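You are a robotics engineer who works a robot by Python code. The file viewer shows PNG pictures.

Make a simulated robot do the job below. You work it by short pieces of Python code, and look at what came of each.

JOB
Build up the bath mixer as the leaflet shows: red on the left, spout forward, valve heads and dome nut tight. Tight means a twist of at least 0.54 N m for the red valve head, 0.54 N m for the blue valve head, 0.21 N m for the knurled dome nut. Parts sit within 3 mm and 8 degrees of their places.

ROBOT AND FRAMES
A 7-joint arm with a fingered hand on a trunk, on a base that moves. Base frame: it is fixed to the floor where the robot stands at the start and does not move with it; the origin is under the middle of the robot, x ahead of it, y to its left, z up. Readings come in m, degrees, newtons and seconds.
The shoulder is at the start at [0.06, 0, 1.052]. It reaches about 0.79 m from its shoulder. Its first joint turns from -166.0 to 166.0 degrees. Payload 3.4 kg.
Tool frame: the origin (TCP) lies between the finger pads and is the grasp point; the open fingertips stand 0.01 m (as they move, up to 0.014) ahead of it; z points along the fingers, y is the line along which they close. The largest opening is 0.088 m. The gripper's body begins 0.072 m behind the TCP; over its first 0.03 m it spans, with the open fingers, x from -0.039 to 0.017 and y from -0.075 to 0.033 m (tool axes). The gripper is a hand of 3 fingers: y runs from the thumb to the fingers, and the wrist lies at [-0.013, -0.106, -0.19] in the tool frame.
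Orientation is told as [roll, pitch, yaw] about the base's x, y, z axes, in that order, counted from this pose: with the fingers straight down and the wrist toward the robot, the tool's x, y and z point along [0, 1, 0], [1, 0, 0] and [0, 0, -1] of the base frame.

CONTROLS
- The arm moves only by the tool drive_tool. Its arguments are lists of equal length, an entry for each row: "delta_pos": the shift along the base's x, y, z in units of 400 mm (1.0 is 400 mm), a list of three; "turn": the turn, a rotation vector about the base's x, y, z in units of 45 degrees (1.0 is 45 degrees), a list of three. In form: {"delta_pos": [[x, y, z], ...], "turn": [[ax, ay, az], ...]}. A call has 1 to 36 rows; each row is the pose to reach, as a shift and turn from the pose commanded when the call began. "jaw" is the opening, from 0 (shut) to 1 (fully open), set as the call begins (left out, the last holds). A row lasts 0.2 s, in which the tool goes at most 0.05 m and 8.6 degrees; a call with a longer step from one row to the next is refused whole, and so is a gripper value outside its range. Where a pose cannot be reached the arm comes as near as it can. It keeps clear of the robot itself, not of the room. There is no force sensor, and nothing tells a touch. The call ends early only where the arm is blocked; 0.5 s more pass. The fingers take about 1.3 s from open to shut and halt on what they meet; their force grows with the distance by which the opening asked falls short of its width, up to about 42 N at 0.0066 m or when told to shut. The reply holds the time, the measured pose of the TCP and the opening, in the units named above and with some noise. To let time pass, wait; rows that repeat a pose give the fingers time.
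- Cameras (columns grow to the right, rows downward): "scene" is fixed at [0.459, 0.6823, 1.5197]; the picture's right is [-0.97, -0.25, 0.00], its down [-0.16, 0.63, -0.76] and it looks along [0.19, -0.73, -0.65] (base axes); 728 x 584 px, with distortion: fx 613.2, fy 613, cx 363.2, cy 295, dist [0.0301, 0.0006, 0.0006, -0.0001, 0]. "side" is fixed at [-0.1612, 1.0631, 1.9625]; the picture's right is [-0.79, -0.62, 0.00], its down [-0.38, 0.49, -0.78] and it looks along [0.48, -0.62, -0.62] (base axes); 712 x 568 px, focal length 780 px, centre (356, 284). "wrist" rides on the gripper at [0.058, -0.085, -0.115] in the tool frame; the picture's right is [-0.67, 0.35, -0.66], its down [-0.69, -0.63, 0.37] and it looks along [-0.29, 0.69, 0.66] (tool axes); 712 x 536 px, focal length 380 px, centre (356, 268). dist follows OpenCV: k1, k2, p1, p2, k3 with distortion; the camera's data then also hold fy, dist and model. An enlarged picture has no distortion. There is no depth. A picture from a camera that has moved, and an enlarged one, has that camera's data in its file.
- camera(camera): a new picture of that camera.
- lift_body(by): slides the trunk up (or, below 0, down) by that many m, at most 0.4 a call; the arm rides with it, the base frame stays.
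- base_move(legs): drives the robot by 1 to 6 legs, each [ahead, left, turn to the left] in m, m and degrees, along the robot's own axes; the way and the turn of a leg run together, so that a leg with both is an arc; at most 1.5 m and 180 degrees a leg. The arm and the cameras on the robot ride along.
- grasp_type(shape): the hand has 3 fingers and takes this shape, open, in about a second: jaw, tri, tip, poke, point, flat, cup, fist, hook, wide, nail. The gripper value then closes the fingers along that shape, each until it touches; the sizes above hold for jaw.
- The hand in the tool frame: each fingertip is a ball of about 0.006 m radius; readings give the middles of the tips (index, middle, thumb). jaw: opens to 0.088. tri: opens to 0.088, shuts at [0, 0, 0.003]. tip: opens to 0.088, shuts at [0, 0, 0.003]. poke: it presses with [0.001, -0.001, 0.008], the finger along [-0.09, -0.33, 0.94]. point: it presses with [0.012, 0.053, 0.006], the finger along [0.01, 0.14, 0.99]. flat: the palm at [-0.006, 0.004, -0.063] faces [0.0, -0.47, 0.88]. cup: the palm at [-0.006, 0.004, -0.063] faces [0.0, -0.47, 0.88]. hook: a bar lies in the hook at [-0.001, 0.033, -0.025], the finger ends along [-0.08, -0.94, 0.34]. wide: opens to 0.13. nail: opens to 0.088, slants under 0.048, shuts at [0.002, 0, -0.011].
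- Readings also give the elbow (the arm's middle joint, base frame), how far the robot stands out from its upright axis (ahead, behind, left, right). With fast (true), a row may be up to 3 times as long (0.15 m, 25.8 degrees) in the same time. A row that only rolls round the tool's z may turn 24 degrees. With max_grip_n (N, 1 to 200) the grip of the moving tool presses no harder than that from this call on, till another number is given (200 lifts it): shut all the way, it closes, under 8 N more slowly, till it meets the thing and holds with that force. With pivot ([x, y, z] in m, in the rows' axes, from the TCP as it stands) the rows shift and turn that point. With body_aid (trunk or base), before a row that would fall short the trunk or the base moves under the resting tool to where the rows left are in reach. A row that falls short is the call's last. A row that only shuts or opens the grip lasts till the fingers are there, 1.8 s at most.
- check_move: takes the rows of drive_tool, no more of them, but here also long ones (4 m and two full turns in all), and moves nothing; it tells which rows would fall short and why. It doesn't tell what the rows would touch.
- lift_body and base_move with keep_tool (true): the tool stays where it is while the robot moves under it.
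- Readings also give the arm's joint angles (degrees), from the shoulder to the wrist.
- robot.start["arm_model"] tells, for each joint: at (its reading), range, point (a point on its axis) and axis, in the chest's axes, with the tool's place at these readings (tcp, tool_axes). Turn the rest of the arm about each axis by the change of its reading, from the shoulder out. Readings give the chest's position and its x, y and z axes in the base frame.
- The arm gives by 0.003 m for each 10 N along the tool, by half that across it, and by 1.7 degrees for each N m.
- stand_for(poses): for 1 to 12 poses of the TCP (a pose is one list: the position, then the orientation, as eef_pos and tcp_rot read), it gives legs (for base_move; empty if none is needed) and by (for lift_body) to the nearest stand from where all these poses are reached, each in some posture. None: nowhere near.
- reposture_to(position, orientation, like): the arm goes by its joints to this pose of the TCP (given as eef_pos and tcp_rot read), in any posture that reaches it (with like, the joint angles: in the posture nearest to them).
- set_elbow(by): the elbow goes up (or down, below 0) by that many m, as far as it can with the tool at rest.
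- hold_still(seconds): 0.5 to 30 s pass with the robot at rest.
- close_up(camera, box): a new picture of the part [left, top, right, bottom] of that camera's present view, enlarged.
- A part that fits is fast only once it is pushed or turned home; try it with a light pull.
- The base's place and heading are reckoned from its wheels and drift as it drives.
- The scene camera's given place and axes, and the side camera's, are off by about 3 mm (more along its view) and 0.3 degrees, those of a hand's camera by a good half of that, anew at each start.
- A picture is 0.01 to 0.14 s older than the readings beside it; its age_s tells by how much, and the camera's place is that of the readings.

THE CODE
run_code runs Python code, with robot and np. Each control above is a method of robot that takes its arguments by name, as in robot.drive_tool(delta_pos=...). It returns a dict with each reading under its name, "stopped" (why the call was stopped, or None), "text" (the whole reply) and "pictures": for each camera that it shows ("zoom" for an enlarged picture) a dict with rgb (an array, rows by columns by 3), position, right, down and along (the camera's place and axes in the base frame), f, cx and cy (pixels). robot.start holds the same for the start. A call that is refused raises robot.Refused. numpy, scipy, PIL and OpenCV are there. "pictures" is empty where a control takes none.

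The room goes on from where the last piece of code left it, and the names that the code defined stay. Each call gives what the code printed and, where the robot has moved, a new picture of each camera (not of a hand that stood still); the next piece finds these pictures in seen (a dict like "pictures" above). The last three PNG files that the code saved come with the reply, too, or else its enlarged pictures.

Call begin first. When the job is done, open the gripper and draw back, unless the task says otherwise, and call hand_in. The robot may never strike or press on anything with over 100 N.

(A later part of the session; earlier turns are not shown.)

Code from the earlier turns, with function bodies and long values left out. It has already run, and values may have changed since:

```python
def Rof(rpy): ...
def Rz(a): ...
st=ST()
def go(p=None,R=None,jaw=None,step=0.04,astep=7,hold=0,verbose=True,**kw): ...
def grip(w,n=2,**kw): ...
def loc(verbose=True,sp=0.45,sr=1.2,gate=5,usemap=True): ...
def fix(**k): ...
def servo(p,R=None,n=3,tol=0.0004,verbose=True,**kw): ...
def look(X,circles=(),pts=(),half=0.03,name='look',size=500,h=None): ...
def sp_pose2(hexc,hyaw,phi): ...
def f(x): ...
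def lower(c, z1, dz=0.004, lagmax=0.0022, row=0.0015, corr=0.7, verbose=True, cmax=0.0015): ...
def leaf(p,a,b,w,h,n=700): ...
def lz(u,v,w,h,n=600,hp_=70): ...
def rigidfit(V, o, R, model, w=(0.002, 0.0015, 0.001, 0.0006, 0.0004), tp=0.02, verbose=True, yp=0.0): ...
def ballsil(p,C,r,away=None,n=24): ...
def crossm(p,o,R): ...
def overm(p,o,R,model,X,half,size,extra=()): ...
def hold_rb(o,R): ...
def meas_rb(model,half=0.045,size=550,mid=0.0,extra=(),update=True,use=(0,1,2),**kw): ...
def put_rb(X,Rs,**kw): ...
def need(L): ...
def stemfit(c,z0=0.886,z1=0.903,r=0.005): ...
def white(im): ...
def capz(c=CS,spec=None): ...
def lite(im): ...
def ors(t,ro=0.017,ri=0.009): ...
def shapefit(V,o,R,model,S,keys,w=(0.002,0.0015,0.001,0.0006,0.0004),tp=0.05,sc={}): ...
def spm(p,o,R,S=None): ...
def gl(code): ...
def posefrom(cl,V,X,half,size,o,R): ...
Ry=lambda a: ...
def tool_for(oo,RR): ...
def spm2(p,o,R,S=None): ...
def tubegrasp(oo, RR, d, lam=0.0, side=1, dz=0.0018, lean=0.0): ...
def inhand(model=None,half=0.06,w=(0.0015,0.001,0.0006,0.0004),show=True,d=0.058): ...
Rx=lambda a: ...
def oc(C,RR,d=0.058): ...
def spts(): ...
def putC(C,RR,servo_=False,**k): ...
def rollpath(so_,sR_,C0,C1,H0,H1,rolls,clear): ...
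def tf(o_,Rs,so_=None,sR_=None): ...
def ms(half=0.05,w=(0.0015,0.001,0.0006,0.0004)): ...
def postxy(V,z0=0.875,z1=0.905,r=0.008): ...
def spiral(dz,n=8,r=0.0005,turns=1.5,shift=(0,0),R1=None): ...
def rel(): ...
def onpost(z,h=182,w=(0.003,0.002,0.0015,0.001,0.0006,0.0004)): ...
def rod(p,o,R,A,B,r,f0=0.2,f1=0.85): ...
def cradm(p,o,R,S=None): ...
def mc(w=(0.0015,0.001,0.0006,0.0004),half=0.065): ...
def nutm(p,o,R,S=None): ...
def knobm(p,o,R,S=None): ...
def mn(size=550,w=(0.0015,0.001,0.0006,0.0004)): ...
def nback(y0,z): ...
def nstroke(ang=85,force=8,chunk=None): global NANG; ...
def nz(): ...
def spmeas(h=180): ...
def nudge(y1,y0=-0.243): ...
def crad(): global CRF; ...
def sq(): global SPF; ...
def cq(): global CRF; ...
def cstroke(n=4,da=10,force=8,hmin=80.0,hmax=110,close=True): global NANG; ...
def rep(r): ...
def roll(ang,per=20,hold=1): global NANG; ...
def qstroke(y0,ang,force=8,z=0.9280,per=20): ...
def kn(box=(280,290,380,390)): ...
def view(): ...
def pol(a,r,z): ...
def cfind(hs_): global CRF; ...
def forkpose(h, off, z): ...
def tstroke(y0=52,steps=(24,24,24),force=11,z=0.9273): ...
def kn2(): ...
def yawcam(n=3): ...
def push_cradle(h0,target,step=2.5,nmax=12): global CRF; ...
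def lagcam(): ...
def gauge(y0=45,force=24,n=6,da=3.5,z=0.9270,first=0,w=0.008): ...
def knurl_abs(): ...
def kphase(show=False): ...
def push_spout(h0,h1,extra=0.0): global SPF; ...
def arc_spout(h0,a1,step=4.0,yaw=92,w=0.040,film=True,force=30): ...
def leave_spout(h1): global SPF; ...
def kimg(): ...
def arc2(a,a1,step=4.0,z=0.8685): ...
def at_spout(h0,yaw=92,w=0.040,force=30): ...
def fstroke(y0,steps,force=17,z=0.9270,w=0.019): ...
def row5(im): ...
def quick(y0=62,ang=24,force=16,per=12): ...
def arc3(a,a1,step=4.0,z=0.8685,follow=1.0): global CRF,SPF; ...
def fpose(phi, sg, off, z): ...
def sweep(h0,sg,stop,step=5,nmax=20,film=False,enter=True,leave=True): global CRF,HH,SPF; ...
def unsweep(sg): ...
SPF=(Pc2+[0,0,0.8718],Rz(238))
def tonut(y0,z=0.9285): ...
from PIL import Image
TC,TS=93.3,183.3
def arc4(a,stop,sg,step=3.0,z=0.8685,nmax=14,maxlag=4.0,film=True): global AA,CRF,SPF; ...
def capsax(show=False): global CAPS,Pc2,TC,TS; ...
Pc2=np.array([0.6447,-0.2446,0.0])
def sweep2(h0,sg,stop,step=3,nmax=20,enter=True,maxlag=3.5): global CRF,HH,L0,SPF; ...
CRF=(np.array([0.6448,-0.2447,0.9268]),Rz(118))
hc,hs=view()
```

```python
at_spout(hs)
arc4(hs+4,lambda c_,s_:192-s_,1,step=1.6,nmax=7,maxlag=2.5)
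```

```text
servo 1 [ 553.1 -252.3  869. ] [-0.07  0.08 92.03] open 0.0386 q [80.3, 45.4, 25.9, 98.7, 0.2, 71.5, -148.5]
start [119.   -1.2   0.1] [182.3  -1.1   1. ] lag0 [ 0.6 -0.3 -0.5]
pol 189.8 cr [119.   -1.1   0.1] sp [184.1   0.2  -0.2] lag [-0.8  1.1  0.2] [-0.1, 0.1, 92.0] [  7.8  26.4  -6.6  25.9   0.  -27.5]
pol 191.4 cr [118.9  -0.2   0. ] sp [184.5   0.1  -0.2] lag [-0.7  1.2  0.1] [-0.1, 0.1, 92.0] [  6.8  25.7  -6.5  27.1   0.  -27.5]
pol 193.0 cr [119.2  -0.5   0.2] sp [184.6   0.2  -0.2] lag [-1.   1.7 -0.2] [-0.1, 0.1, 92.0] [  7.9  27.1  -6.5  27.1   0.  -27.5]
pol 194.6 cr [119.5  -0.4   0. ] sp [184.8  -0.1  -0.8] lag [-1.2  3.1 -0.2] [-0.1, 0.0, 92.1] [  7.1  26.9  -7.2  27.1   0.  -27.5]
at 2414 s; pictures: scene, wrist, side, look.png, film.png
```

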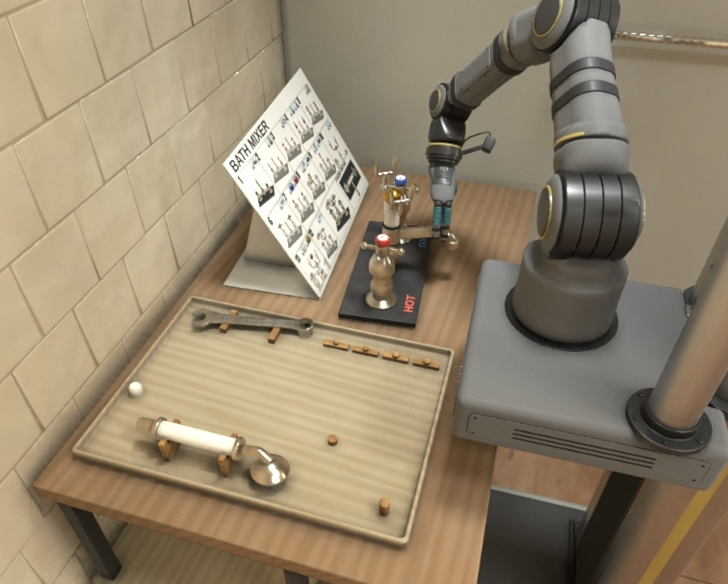

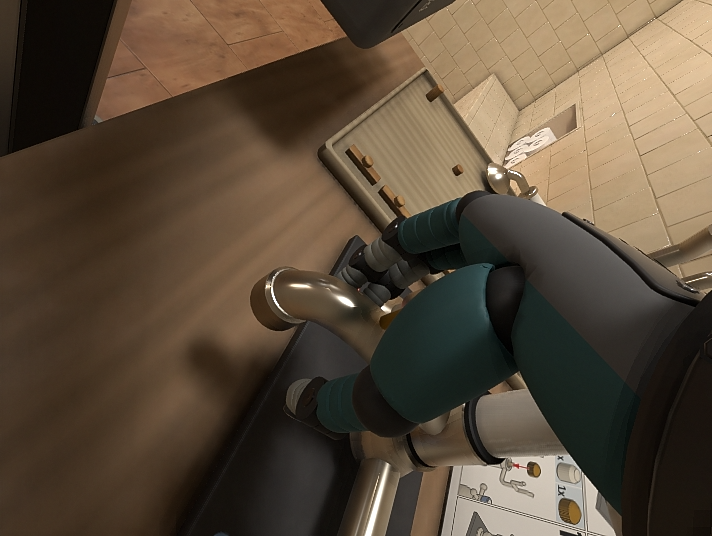

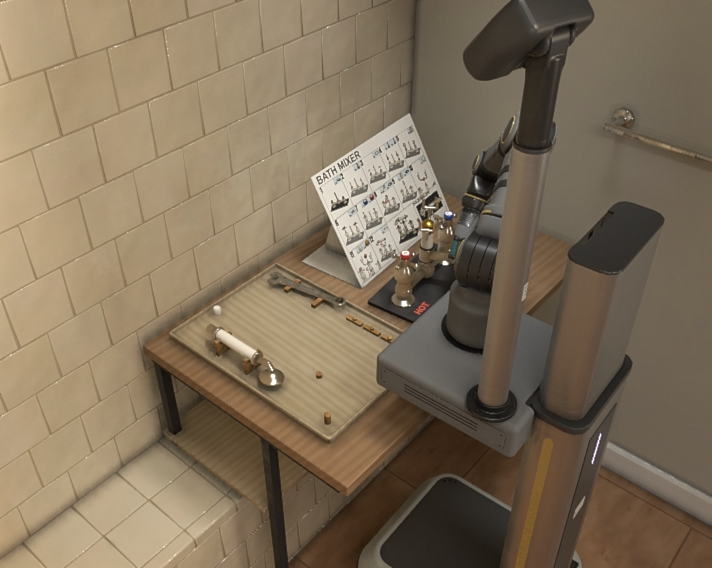

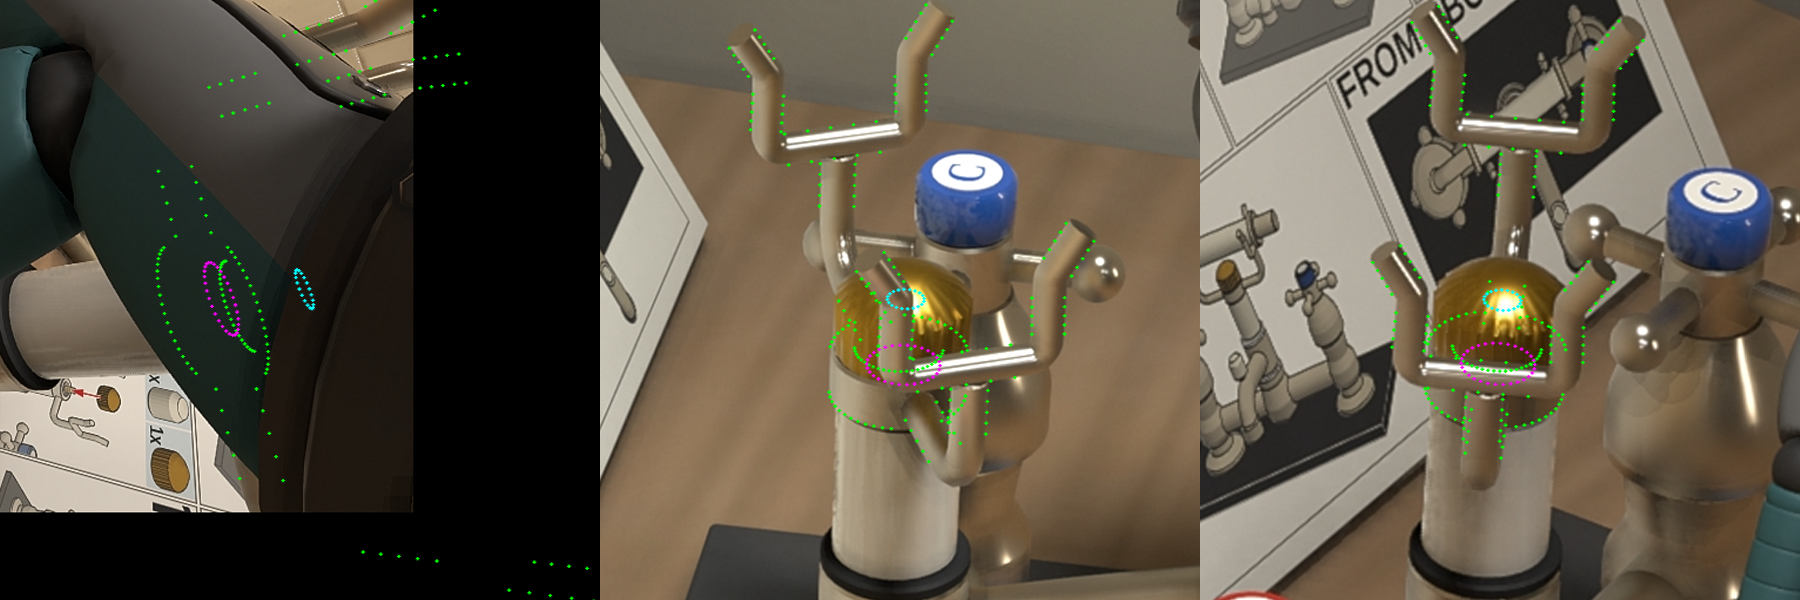

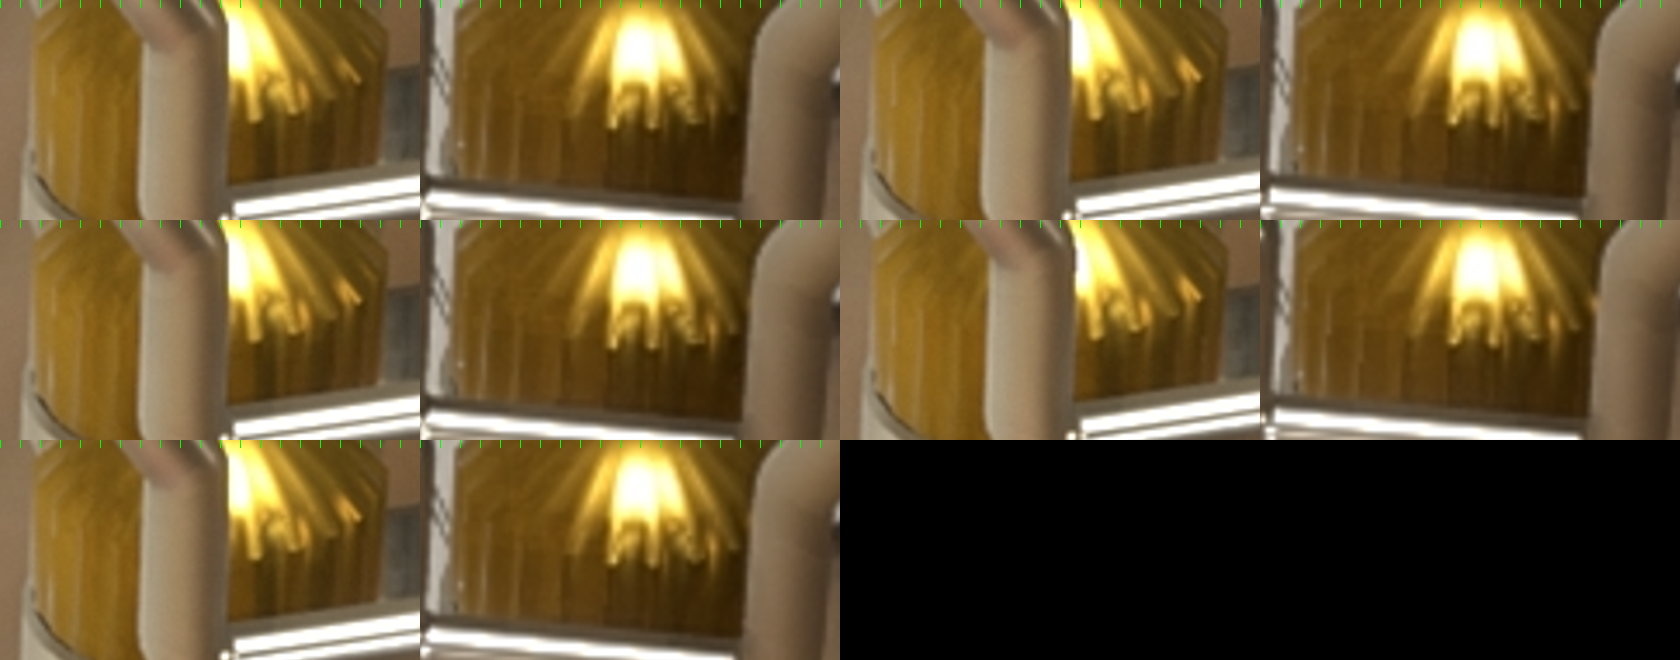

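```python
import time
for i in range(3):
    r=robot.hold_still(seconds=2);st.last=r
    e,_=cq();s,_=sq();print(r['time_s'],'cr',np.round(e,2),'sp',np.round(s,2),'lag',np.round((st.mp-st.p)*1e3,1),np.round(np.array(r['fingertips'])[:,:2].ravel()*1e3,1))
V=look(pol(185,0.09,0.868),half=0.035,name='look',size=600)
```

```text
2415.5 cr [121.47  -1.15  -0.13] sp [187.29   0.16  -0.22] lag [-0.   2.6 -1.7] [  8.3  24.1  -7.   24.8   0.  -27.5]
2417.5 cr [123.42  -1.1    0.13] sp [188.93   0.51   1.94] lag [ 0.1  0.6 -1. ] [  6.2  26.2  -7.   24.8   0.  -27.5]
2419.5 cr [123.41  -0.28   0.03] sp [188.46  -0.04   0.94] lag [ 0.3  0.4 -1. ] [  6.2  26.2  -7.2  26.3   0.  -27.5]
at 2420 s; pictures: scene, wrist, side, look.png
```

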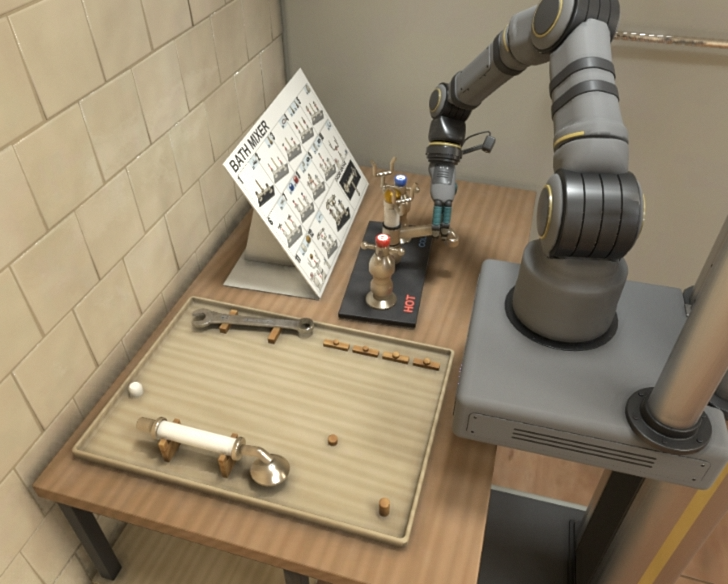

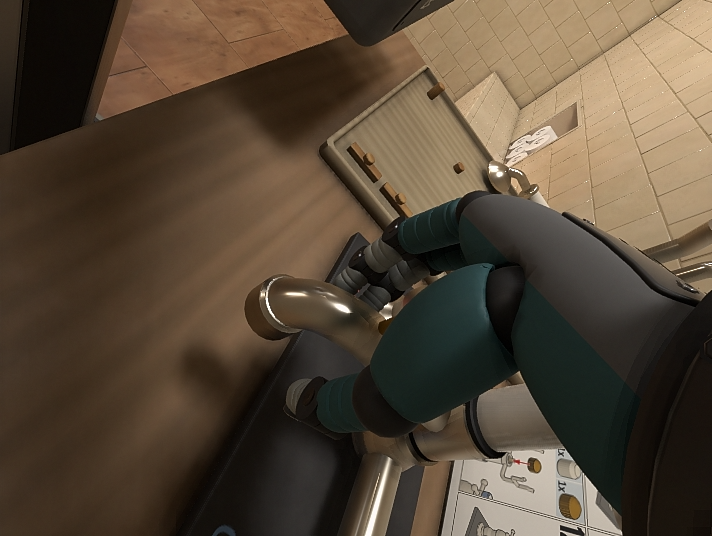

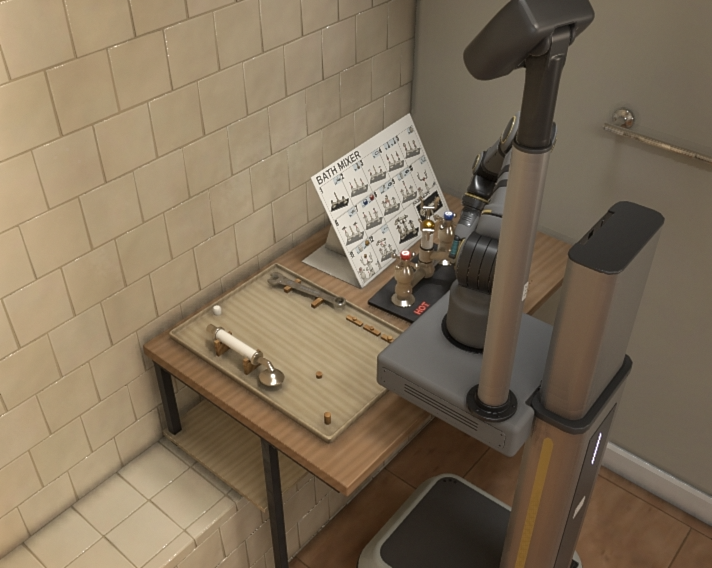

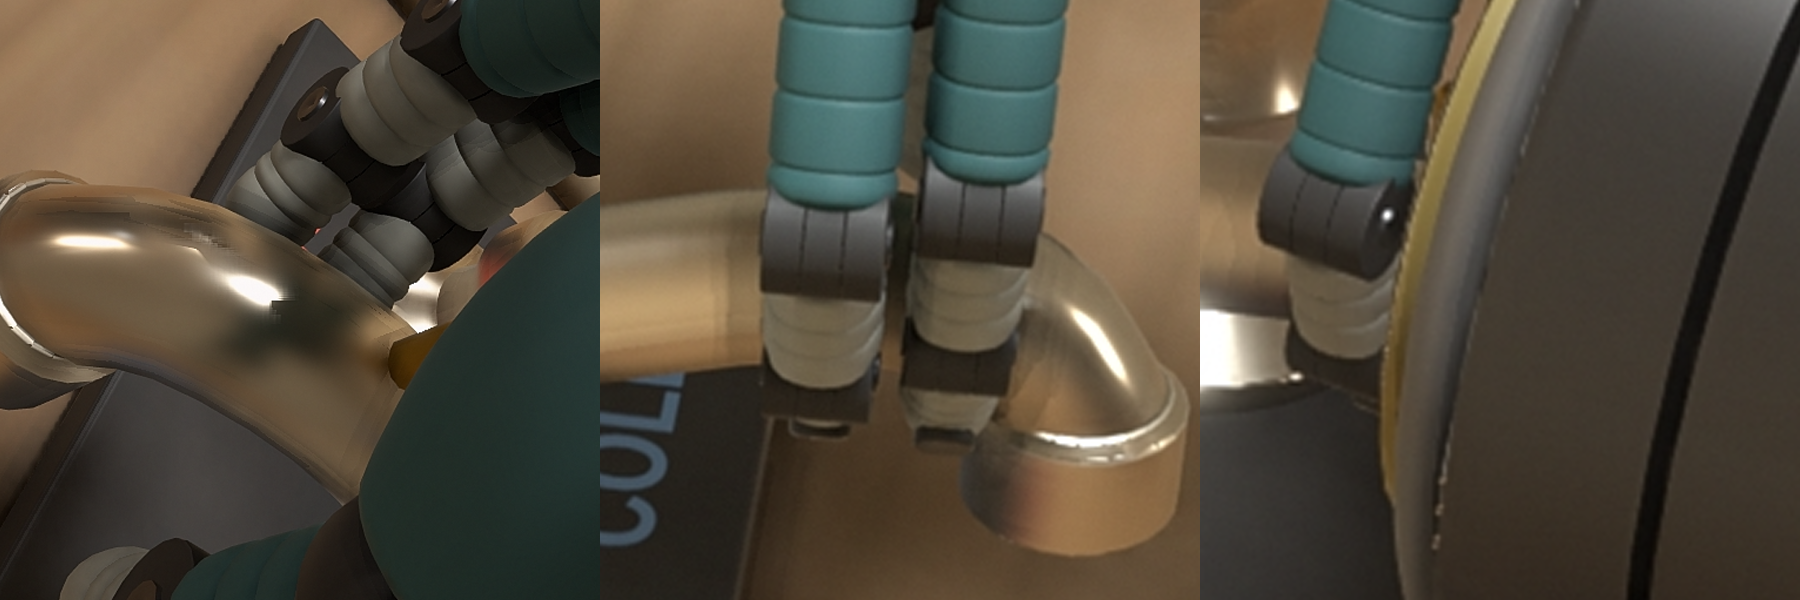

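```python
def realpol():
    q=st.mp-Pc2;return np.degrees(np.arctan2(q[1],q[0]))%360
def creep(target,sg=1,step=2.0,nmax=20,wait=5,z=0.8685,yaw0=92,k=0.7):
    global AA,CRF,SPF
    e,_=cq();s,_=sq();rp=realpol()
    for i in range(nmax):
        AA+=sg*min(step,max(0.5,sg*(target-s[0])));R_=Rof([0,0,yaw0+k*max(0,AA-194.6)])
        r=go(pol(AA,0.092,z),R_,step=0.003,hold=1,verbose=False);L=[]
        for j in range(wait+1):
            loc(verbose=False);lag=sg*(AA-realpol())*1.606;L.append(round(lag,1))
            if lag<1.6 or j==wait: break
            st.last=robot.hold_still(seconds=1.5)
        d=realpol()-rp;rp+=d;CRF=(CRF[0],Rz(d)@CRF[1]);SPF=(SPF[0],Rz(d)@SPF[1]);e,_=cq();s,_=sq()
        print('pol %.1f'%AA,'cr',np.round(e,1),'sp',np.round(s,1),'lag',L,np.round(np.array(st.last['fingertips'])[:2,1]*1e3,1),'t %.1f'%st.last['time_s'])
        if r['stopped'] or lag>3.6 or sg*(target-s[0])<0.4: break
print(need([(pol(217,0.092,0.8685),Rof([0,0,108]))]))
creep(200)
```

```text
None
pol 196.6 cr [123.7  -1.1  -0.1] sp [189.7   0.2  -0.7] lag [np.float64(1.0)] [26.2 27.2] t 2420.7
pol 198.6 cr [125.1  -0.4   0. ] sp [191.1   0.1  -0.8] lag [np.float64(0.9)] [26.2 26.8] t 2421.9
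pol 200.6 cr [127.2  -0.2  -0.3] sp [193.4   0.   -0.6] lag [np.float64(1.2)] [26.4 26.2] t 2423.1
pol 202.6 cr [130.3  -0.3  -0.1] sp [196.1  -0.1  -0.8] lag [np.float64(2.0), np.float64(1.1)] [26.  25.4] t 2425.5
pol 204.6 cr [131.2  -0.3  -0.1] sp [197.8   0.4  -0.6] lag [np.float64(0.8)] [27.  26.7] t 2426.4
pol 206.6 cr [134.2  -0.3  -0. ] sp [200.6   0.3  -0.6] lag [np.float64(1.9), np.float64(1.4)] [26.6 25.1] t 2428.8
at 2429 s; pictures: scene, wrist, side, look.png
```

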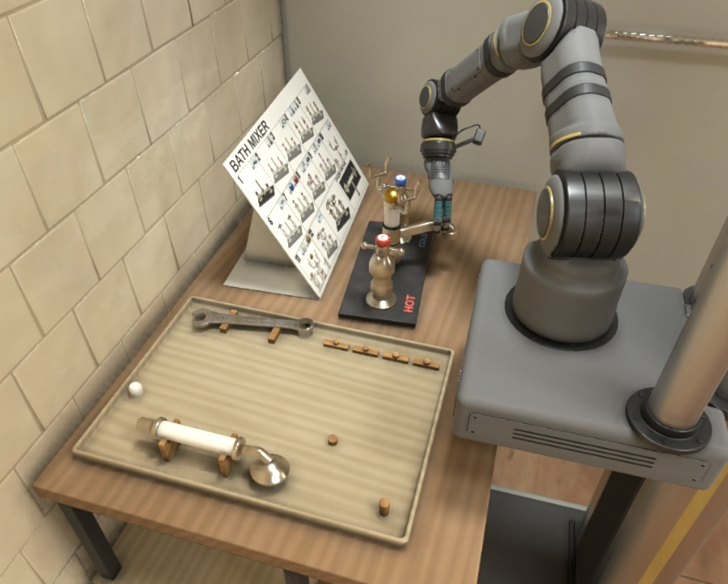

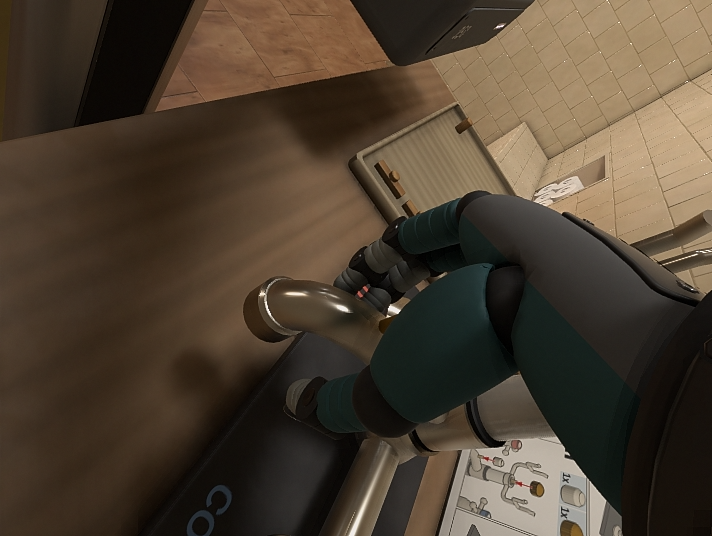

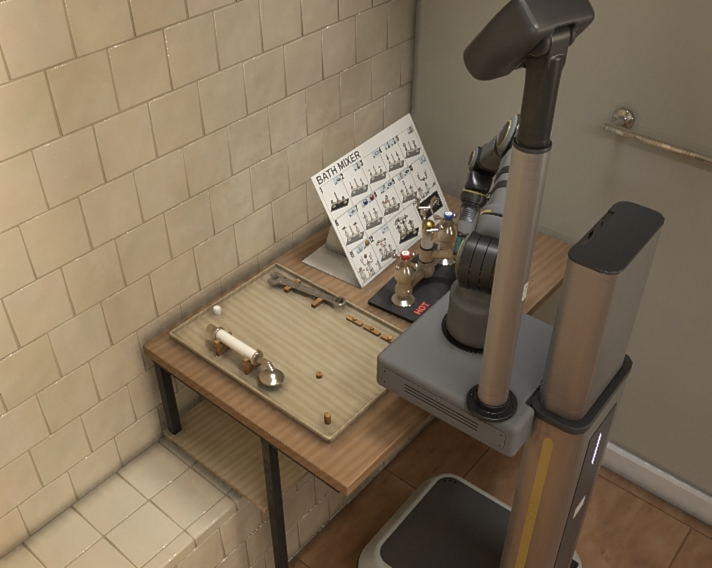

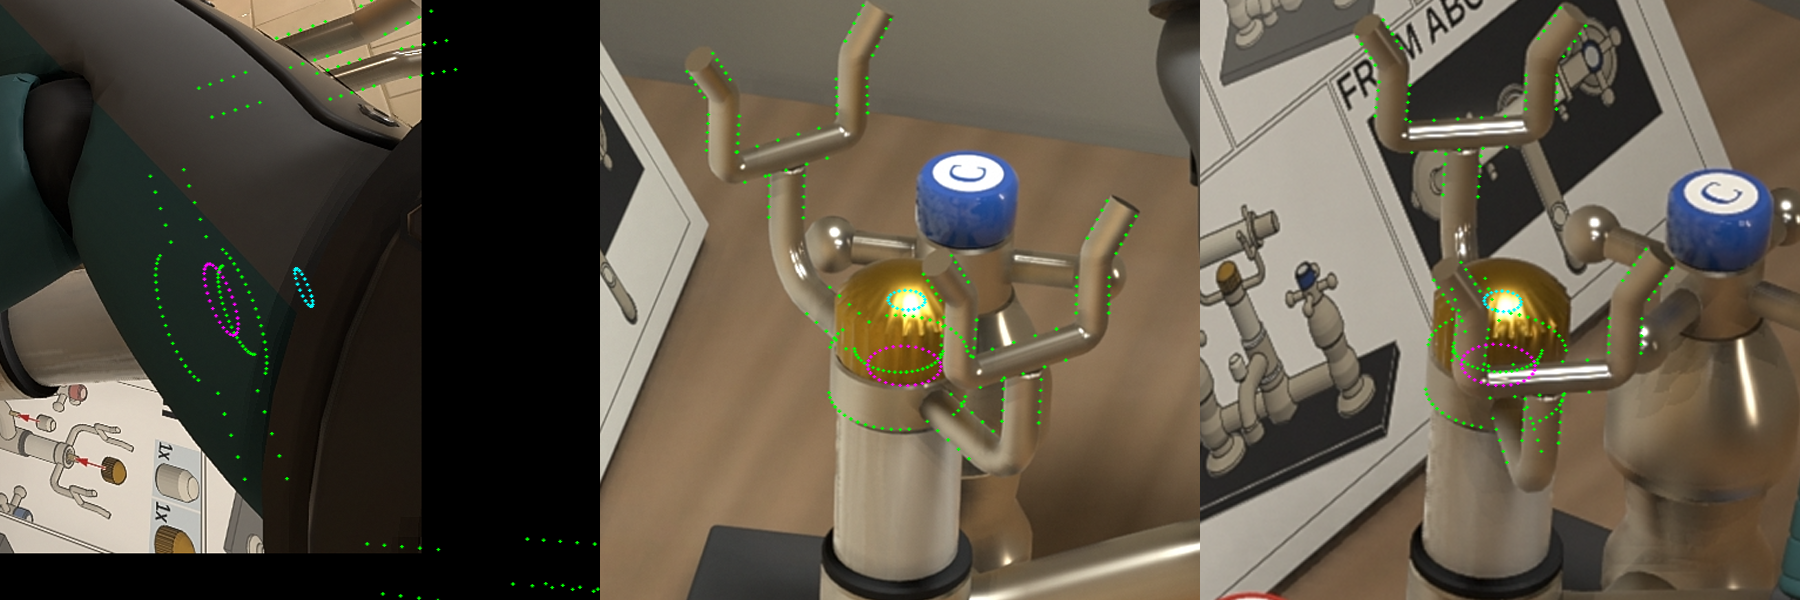

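```python
creep(211)
V=look([0.59,-0.31,0.89],half=0.07,name='look',size=600)
```

```text
pol 208.6 cr [135.1  -0.3  -0.2] sp [200.8  -0.5  -1. ] lag [np.float64(1.1)] [26.6 25.9] t 2429.6
pol 210.6 cr [136.3  -0.4  -0.1] sp [202.5   0.   -1.4] lag [np.float64(1.5)] [26.6 27.5] t 2430.3
pol 212.6 cr [140.5  -0.3  -0. ] sp [206.7   0.3  -0.2] lag [np.float64(1.7), np.float64(0.8)] [26.6 24.7] t 2432.8
pol 214.6 cr [141.4  -0.3  -0.3] sp [207.8   0.   -0.7] lag [np.float64(0.8)] [26.6 26.8] t 2433.5
pol 216.6 cr [143.2  -0.3  -0.2] sp [209.5  -0.1  -0.7] lag [np.float64(0.8)] [26.6 27. ] t 2434.7
pol 218.2 cr [144.5  -0.4  -0.4] sp [211.1   0.3  -0.2] lag [np.float64(1.1)] [26.6 26.3] t 2435.5
at 2435 s; pictures: scene, wrist, side, look.png
```

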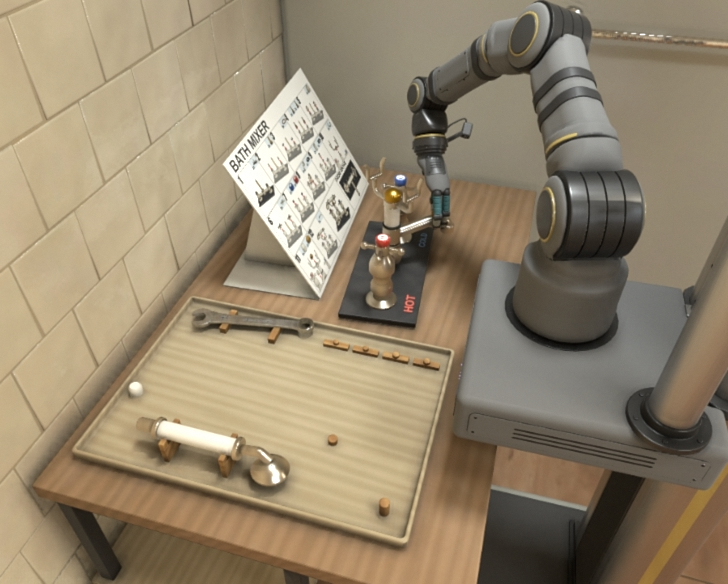

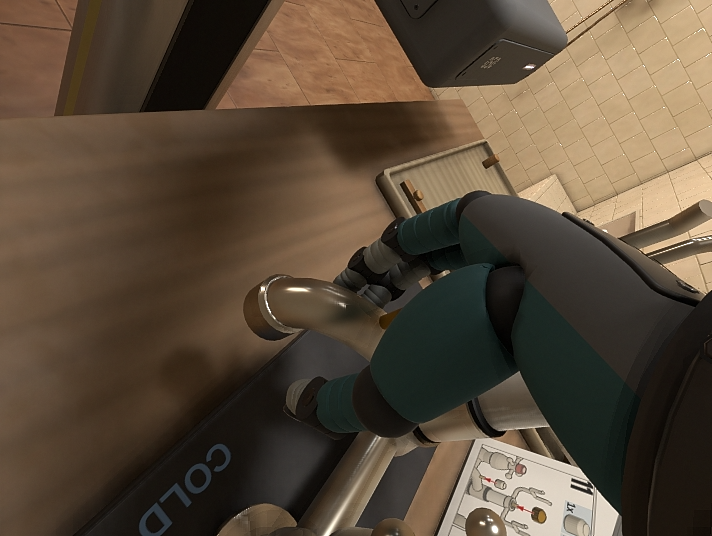

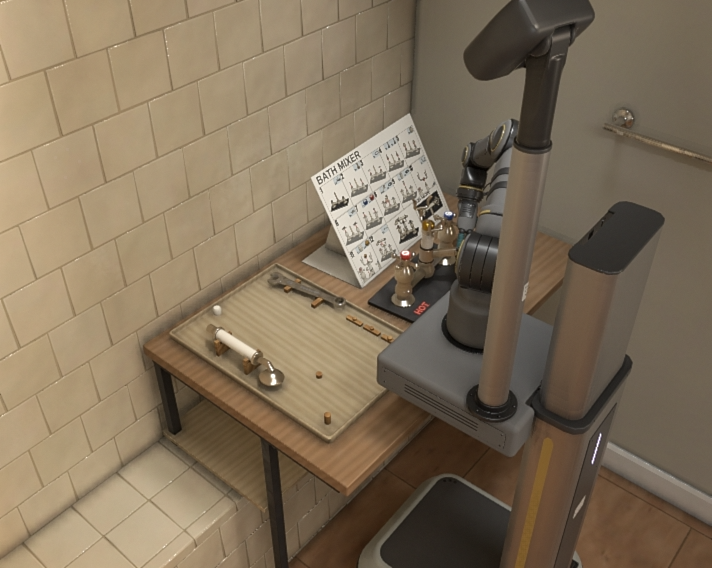

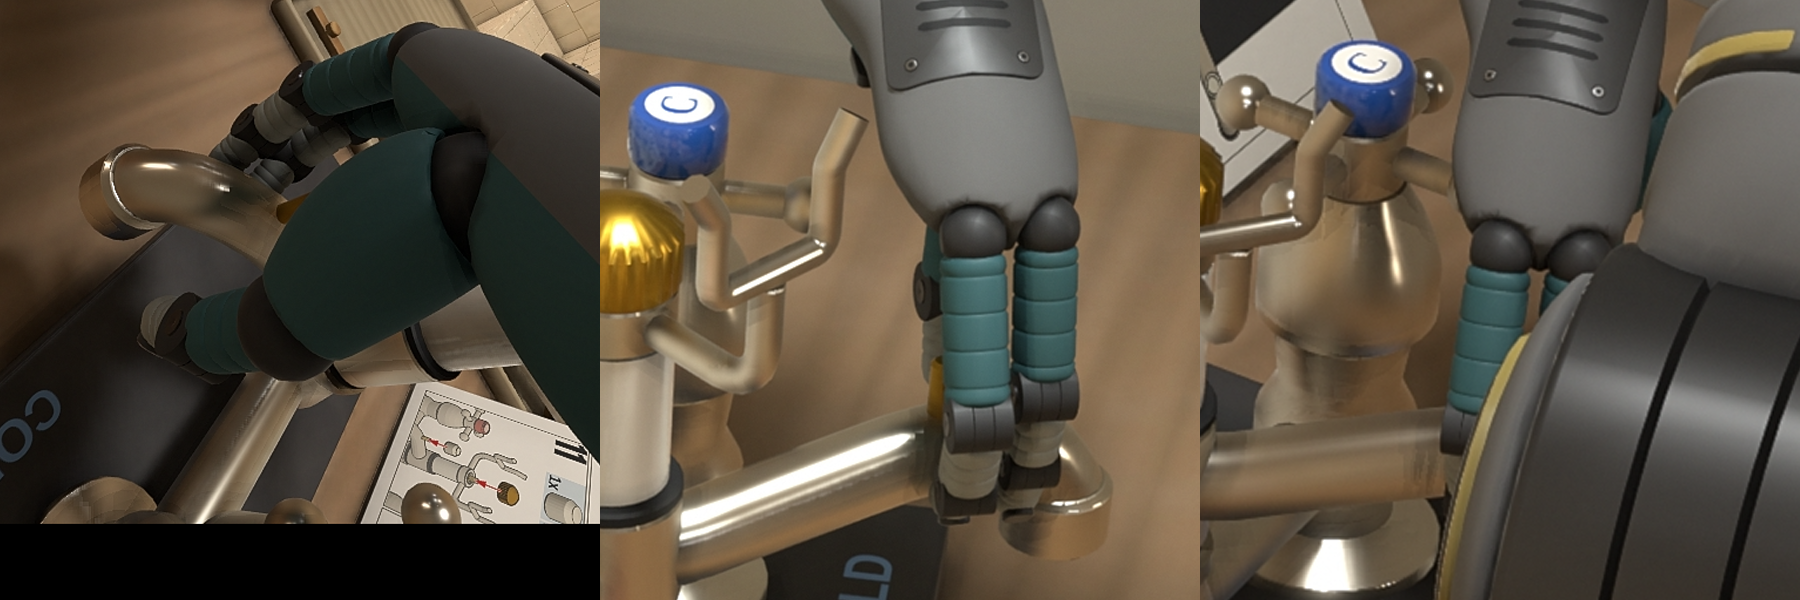

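```python
leave_spout(212)
go(pol(205,0.10,1.03),[0,0,60],verbose=False)
hc,hs=view()
sweep2(hc%360,-1,lambda c_,s_: c_-128,step=5,nmax=6)
```

```text
free [ 0.6 -0.5 -1.4] [-0.3, -0.1, 108.5]
VIEW cradle [145.17  -0.32  -0.18] 927.1 spout [211.6    0.16   0.21] 872.5
start HH 141.2 [143.6  -0.2   0.2] [211.    0.1   0.3] [-0.4 -1.  -0.5]
HH 136.2 d -2.9 cr [139.1  -0.4  -0. ] sp [209.6  -0.    0.2] lag [ 0.5 -0.   1. ] [ 7.  42.2 -6.7 41.9] [-0.2, 0.3, 46.7]
HH 131.2 d -2.8 cr [134.    0.6   0.5] sp [207.8   0.    0.1] lag [-0.2  0.   0.5] [ 7.  42.2 -6.7 41.9] [-0.2, 0.2, 41.4]
HH 126.2 d -3.3 cr [129.5  -0.2   0.2] sp [205.2   0.1   0. ] lag [ 0.5 -0.4  1.4] [ 8.5 42.3 -6.7 41.9] [-0.4, 0.2, 36.6]
HH 124.7 d -3.5 cr [128.2  -0.3  -0.1] sp [204.5   0.2   0.3] lag [-0.3  0.3  0.9] [ 8.5 42.3 -6.7 41.9] [-0.4, 0.1, 35.1]
at 2454 s; pictures: scene, wrist, side, look.png, film.png
```

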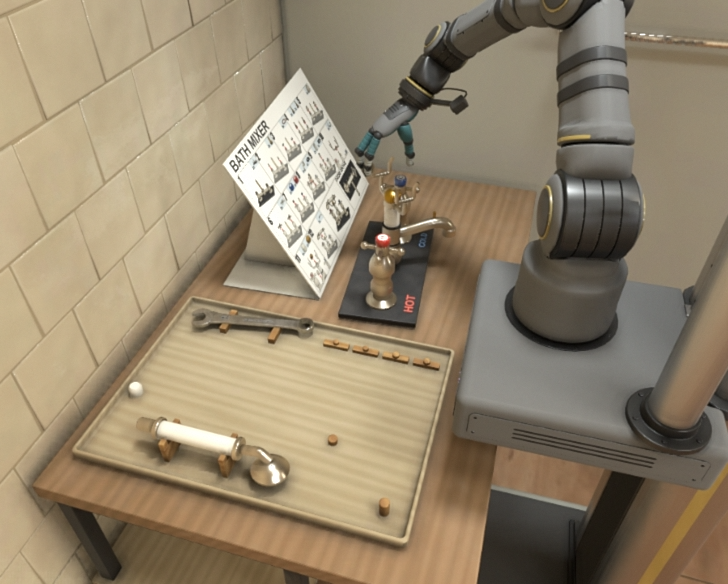

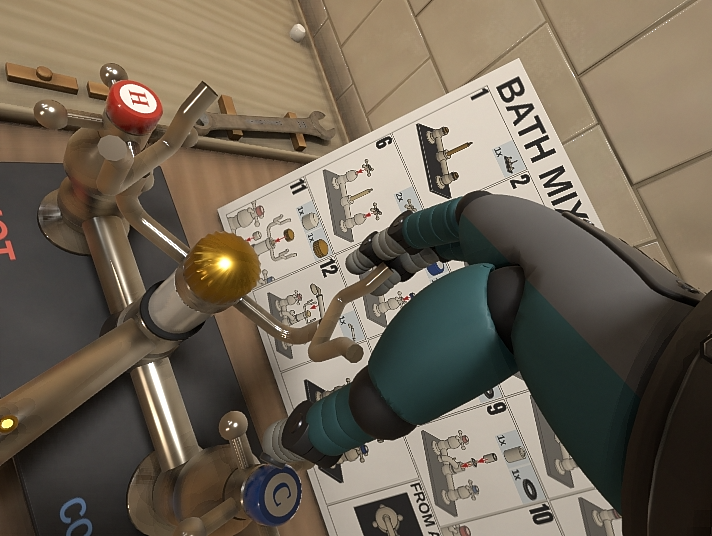

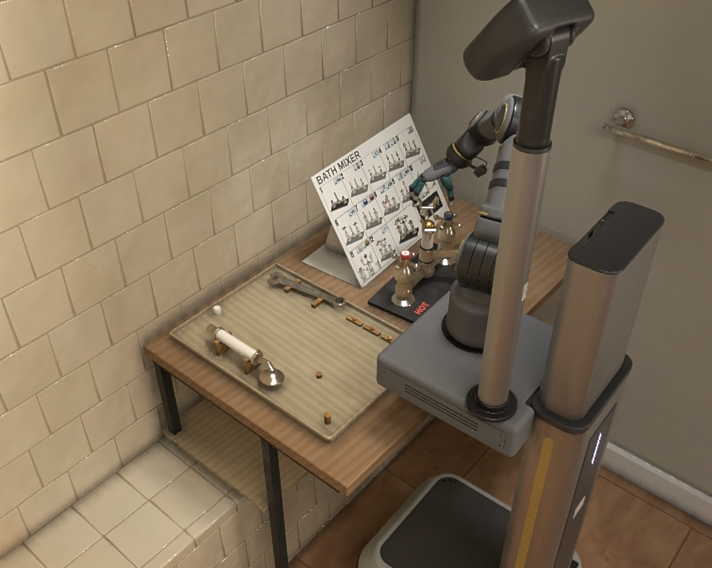

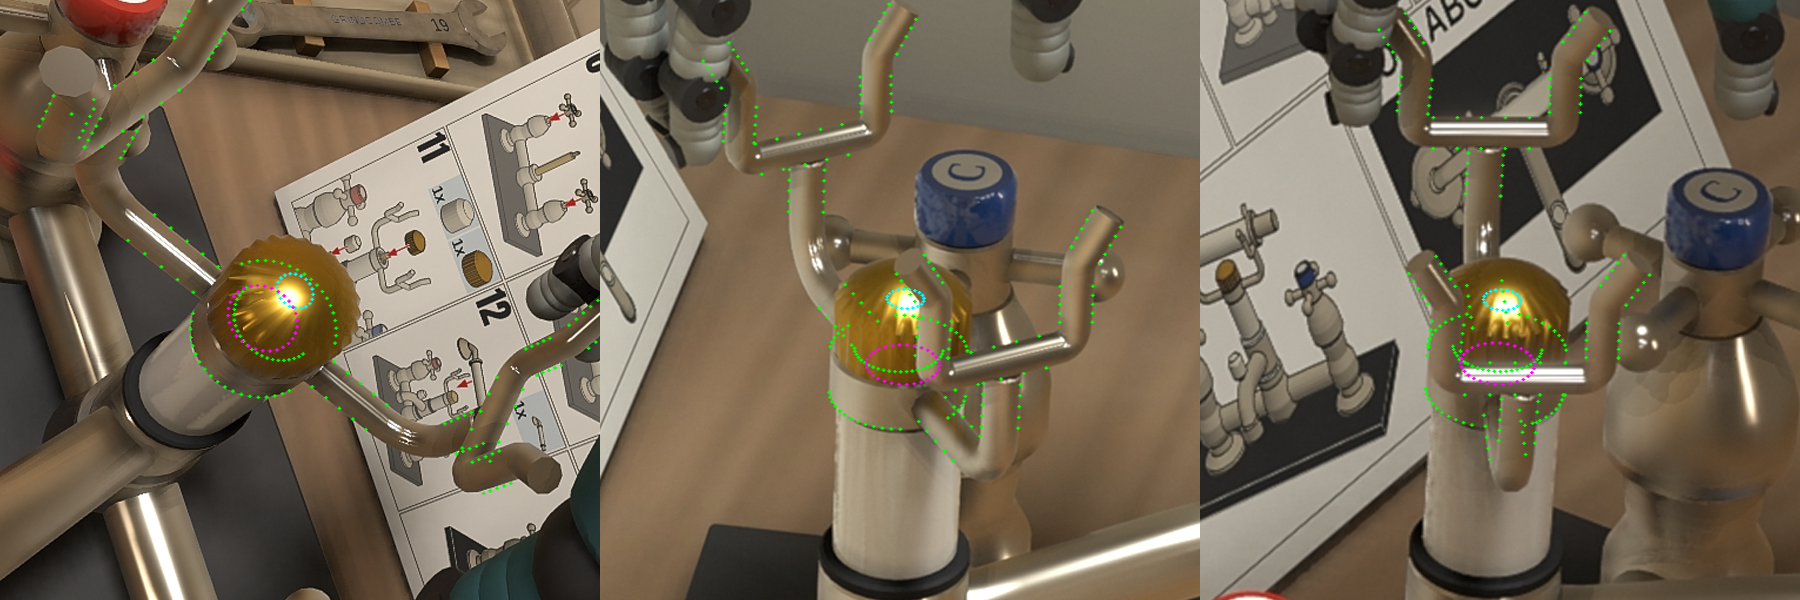

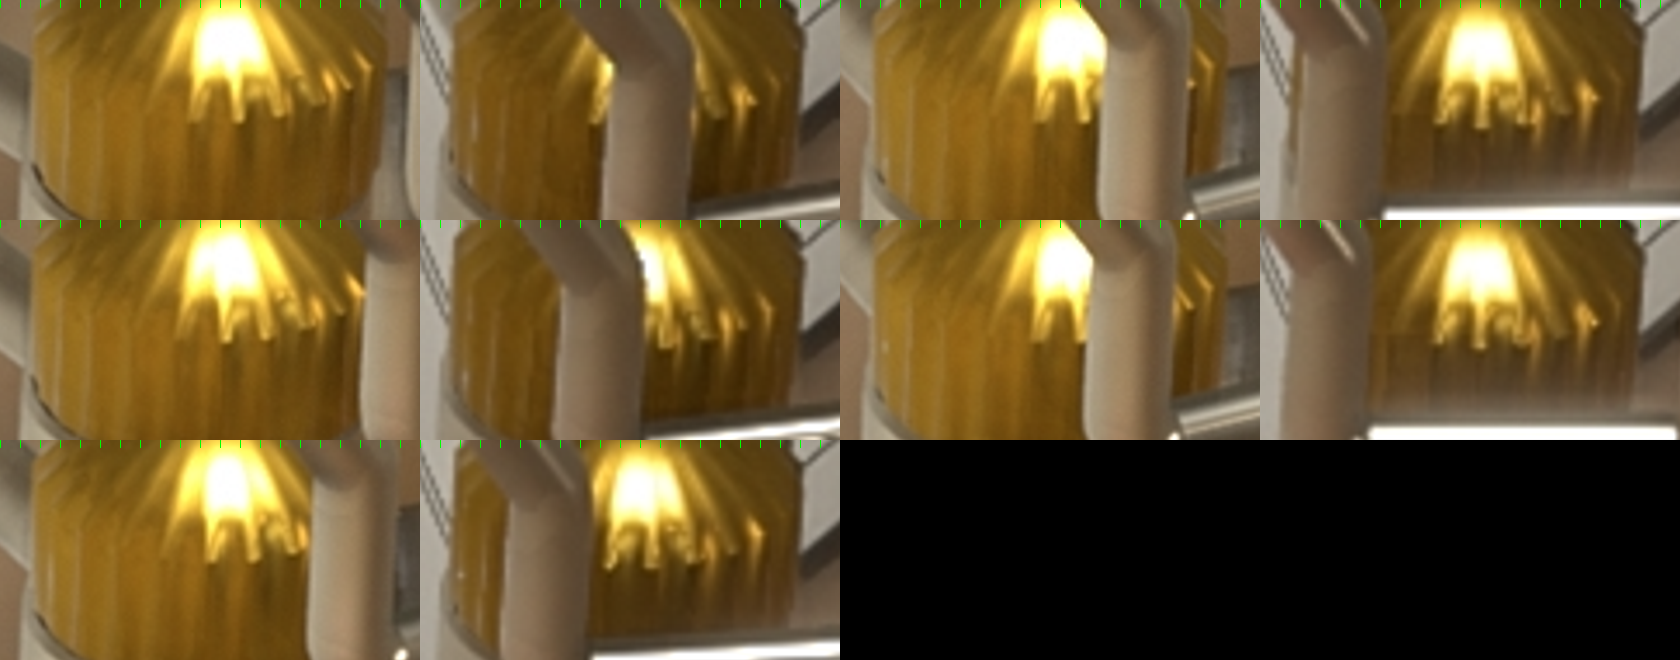

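```python
sweep2(128,-1,lambda c_,s_: (c_-TC-13) if (s_-TS)>0.56*(c_-TC) else 0,step=5,nmax=6,enter=False)
```

```text
start HH 124.7 [128.2  -0.4  -0.1] [204.5   0.2   0.3] [-0.4 -1.  -0.5]
HH 119.7 d -5.9 cr [125.5  -0.2   0.3] sp [202.9   0.1   0.3] lag [-0.2  1.4  0.5] [ 8.5 42.3 -6.7 41.9] [-0.5, 0.1, 30.2]
HH 114.7 d -6.4 cr [121.   -0.3   0. ] sp [198.8   0.    0.2] lag [0.4 1.3 0.3] [ 7.6 43.1 -6.7 41.9] [-0.6, 0.1, 25.2]
at 2456 s; pictures: scene, wrist, side, look.png, film.png
```

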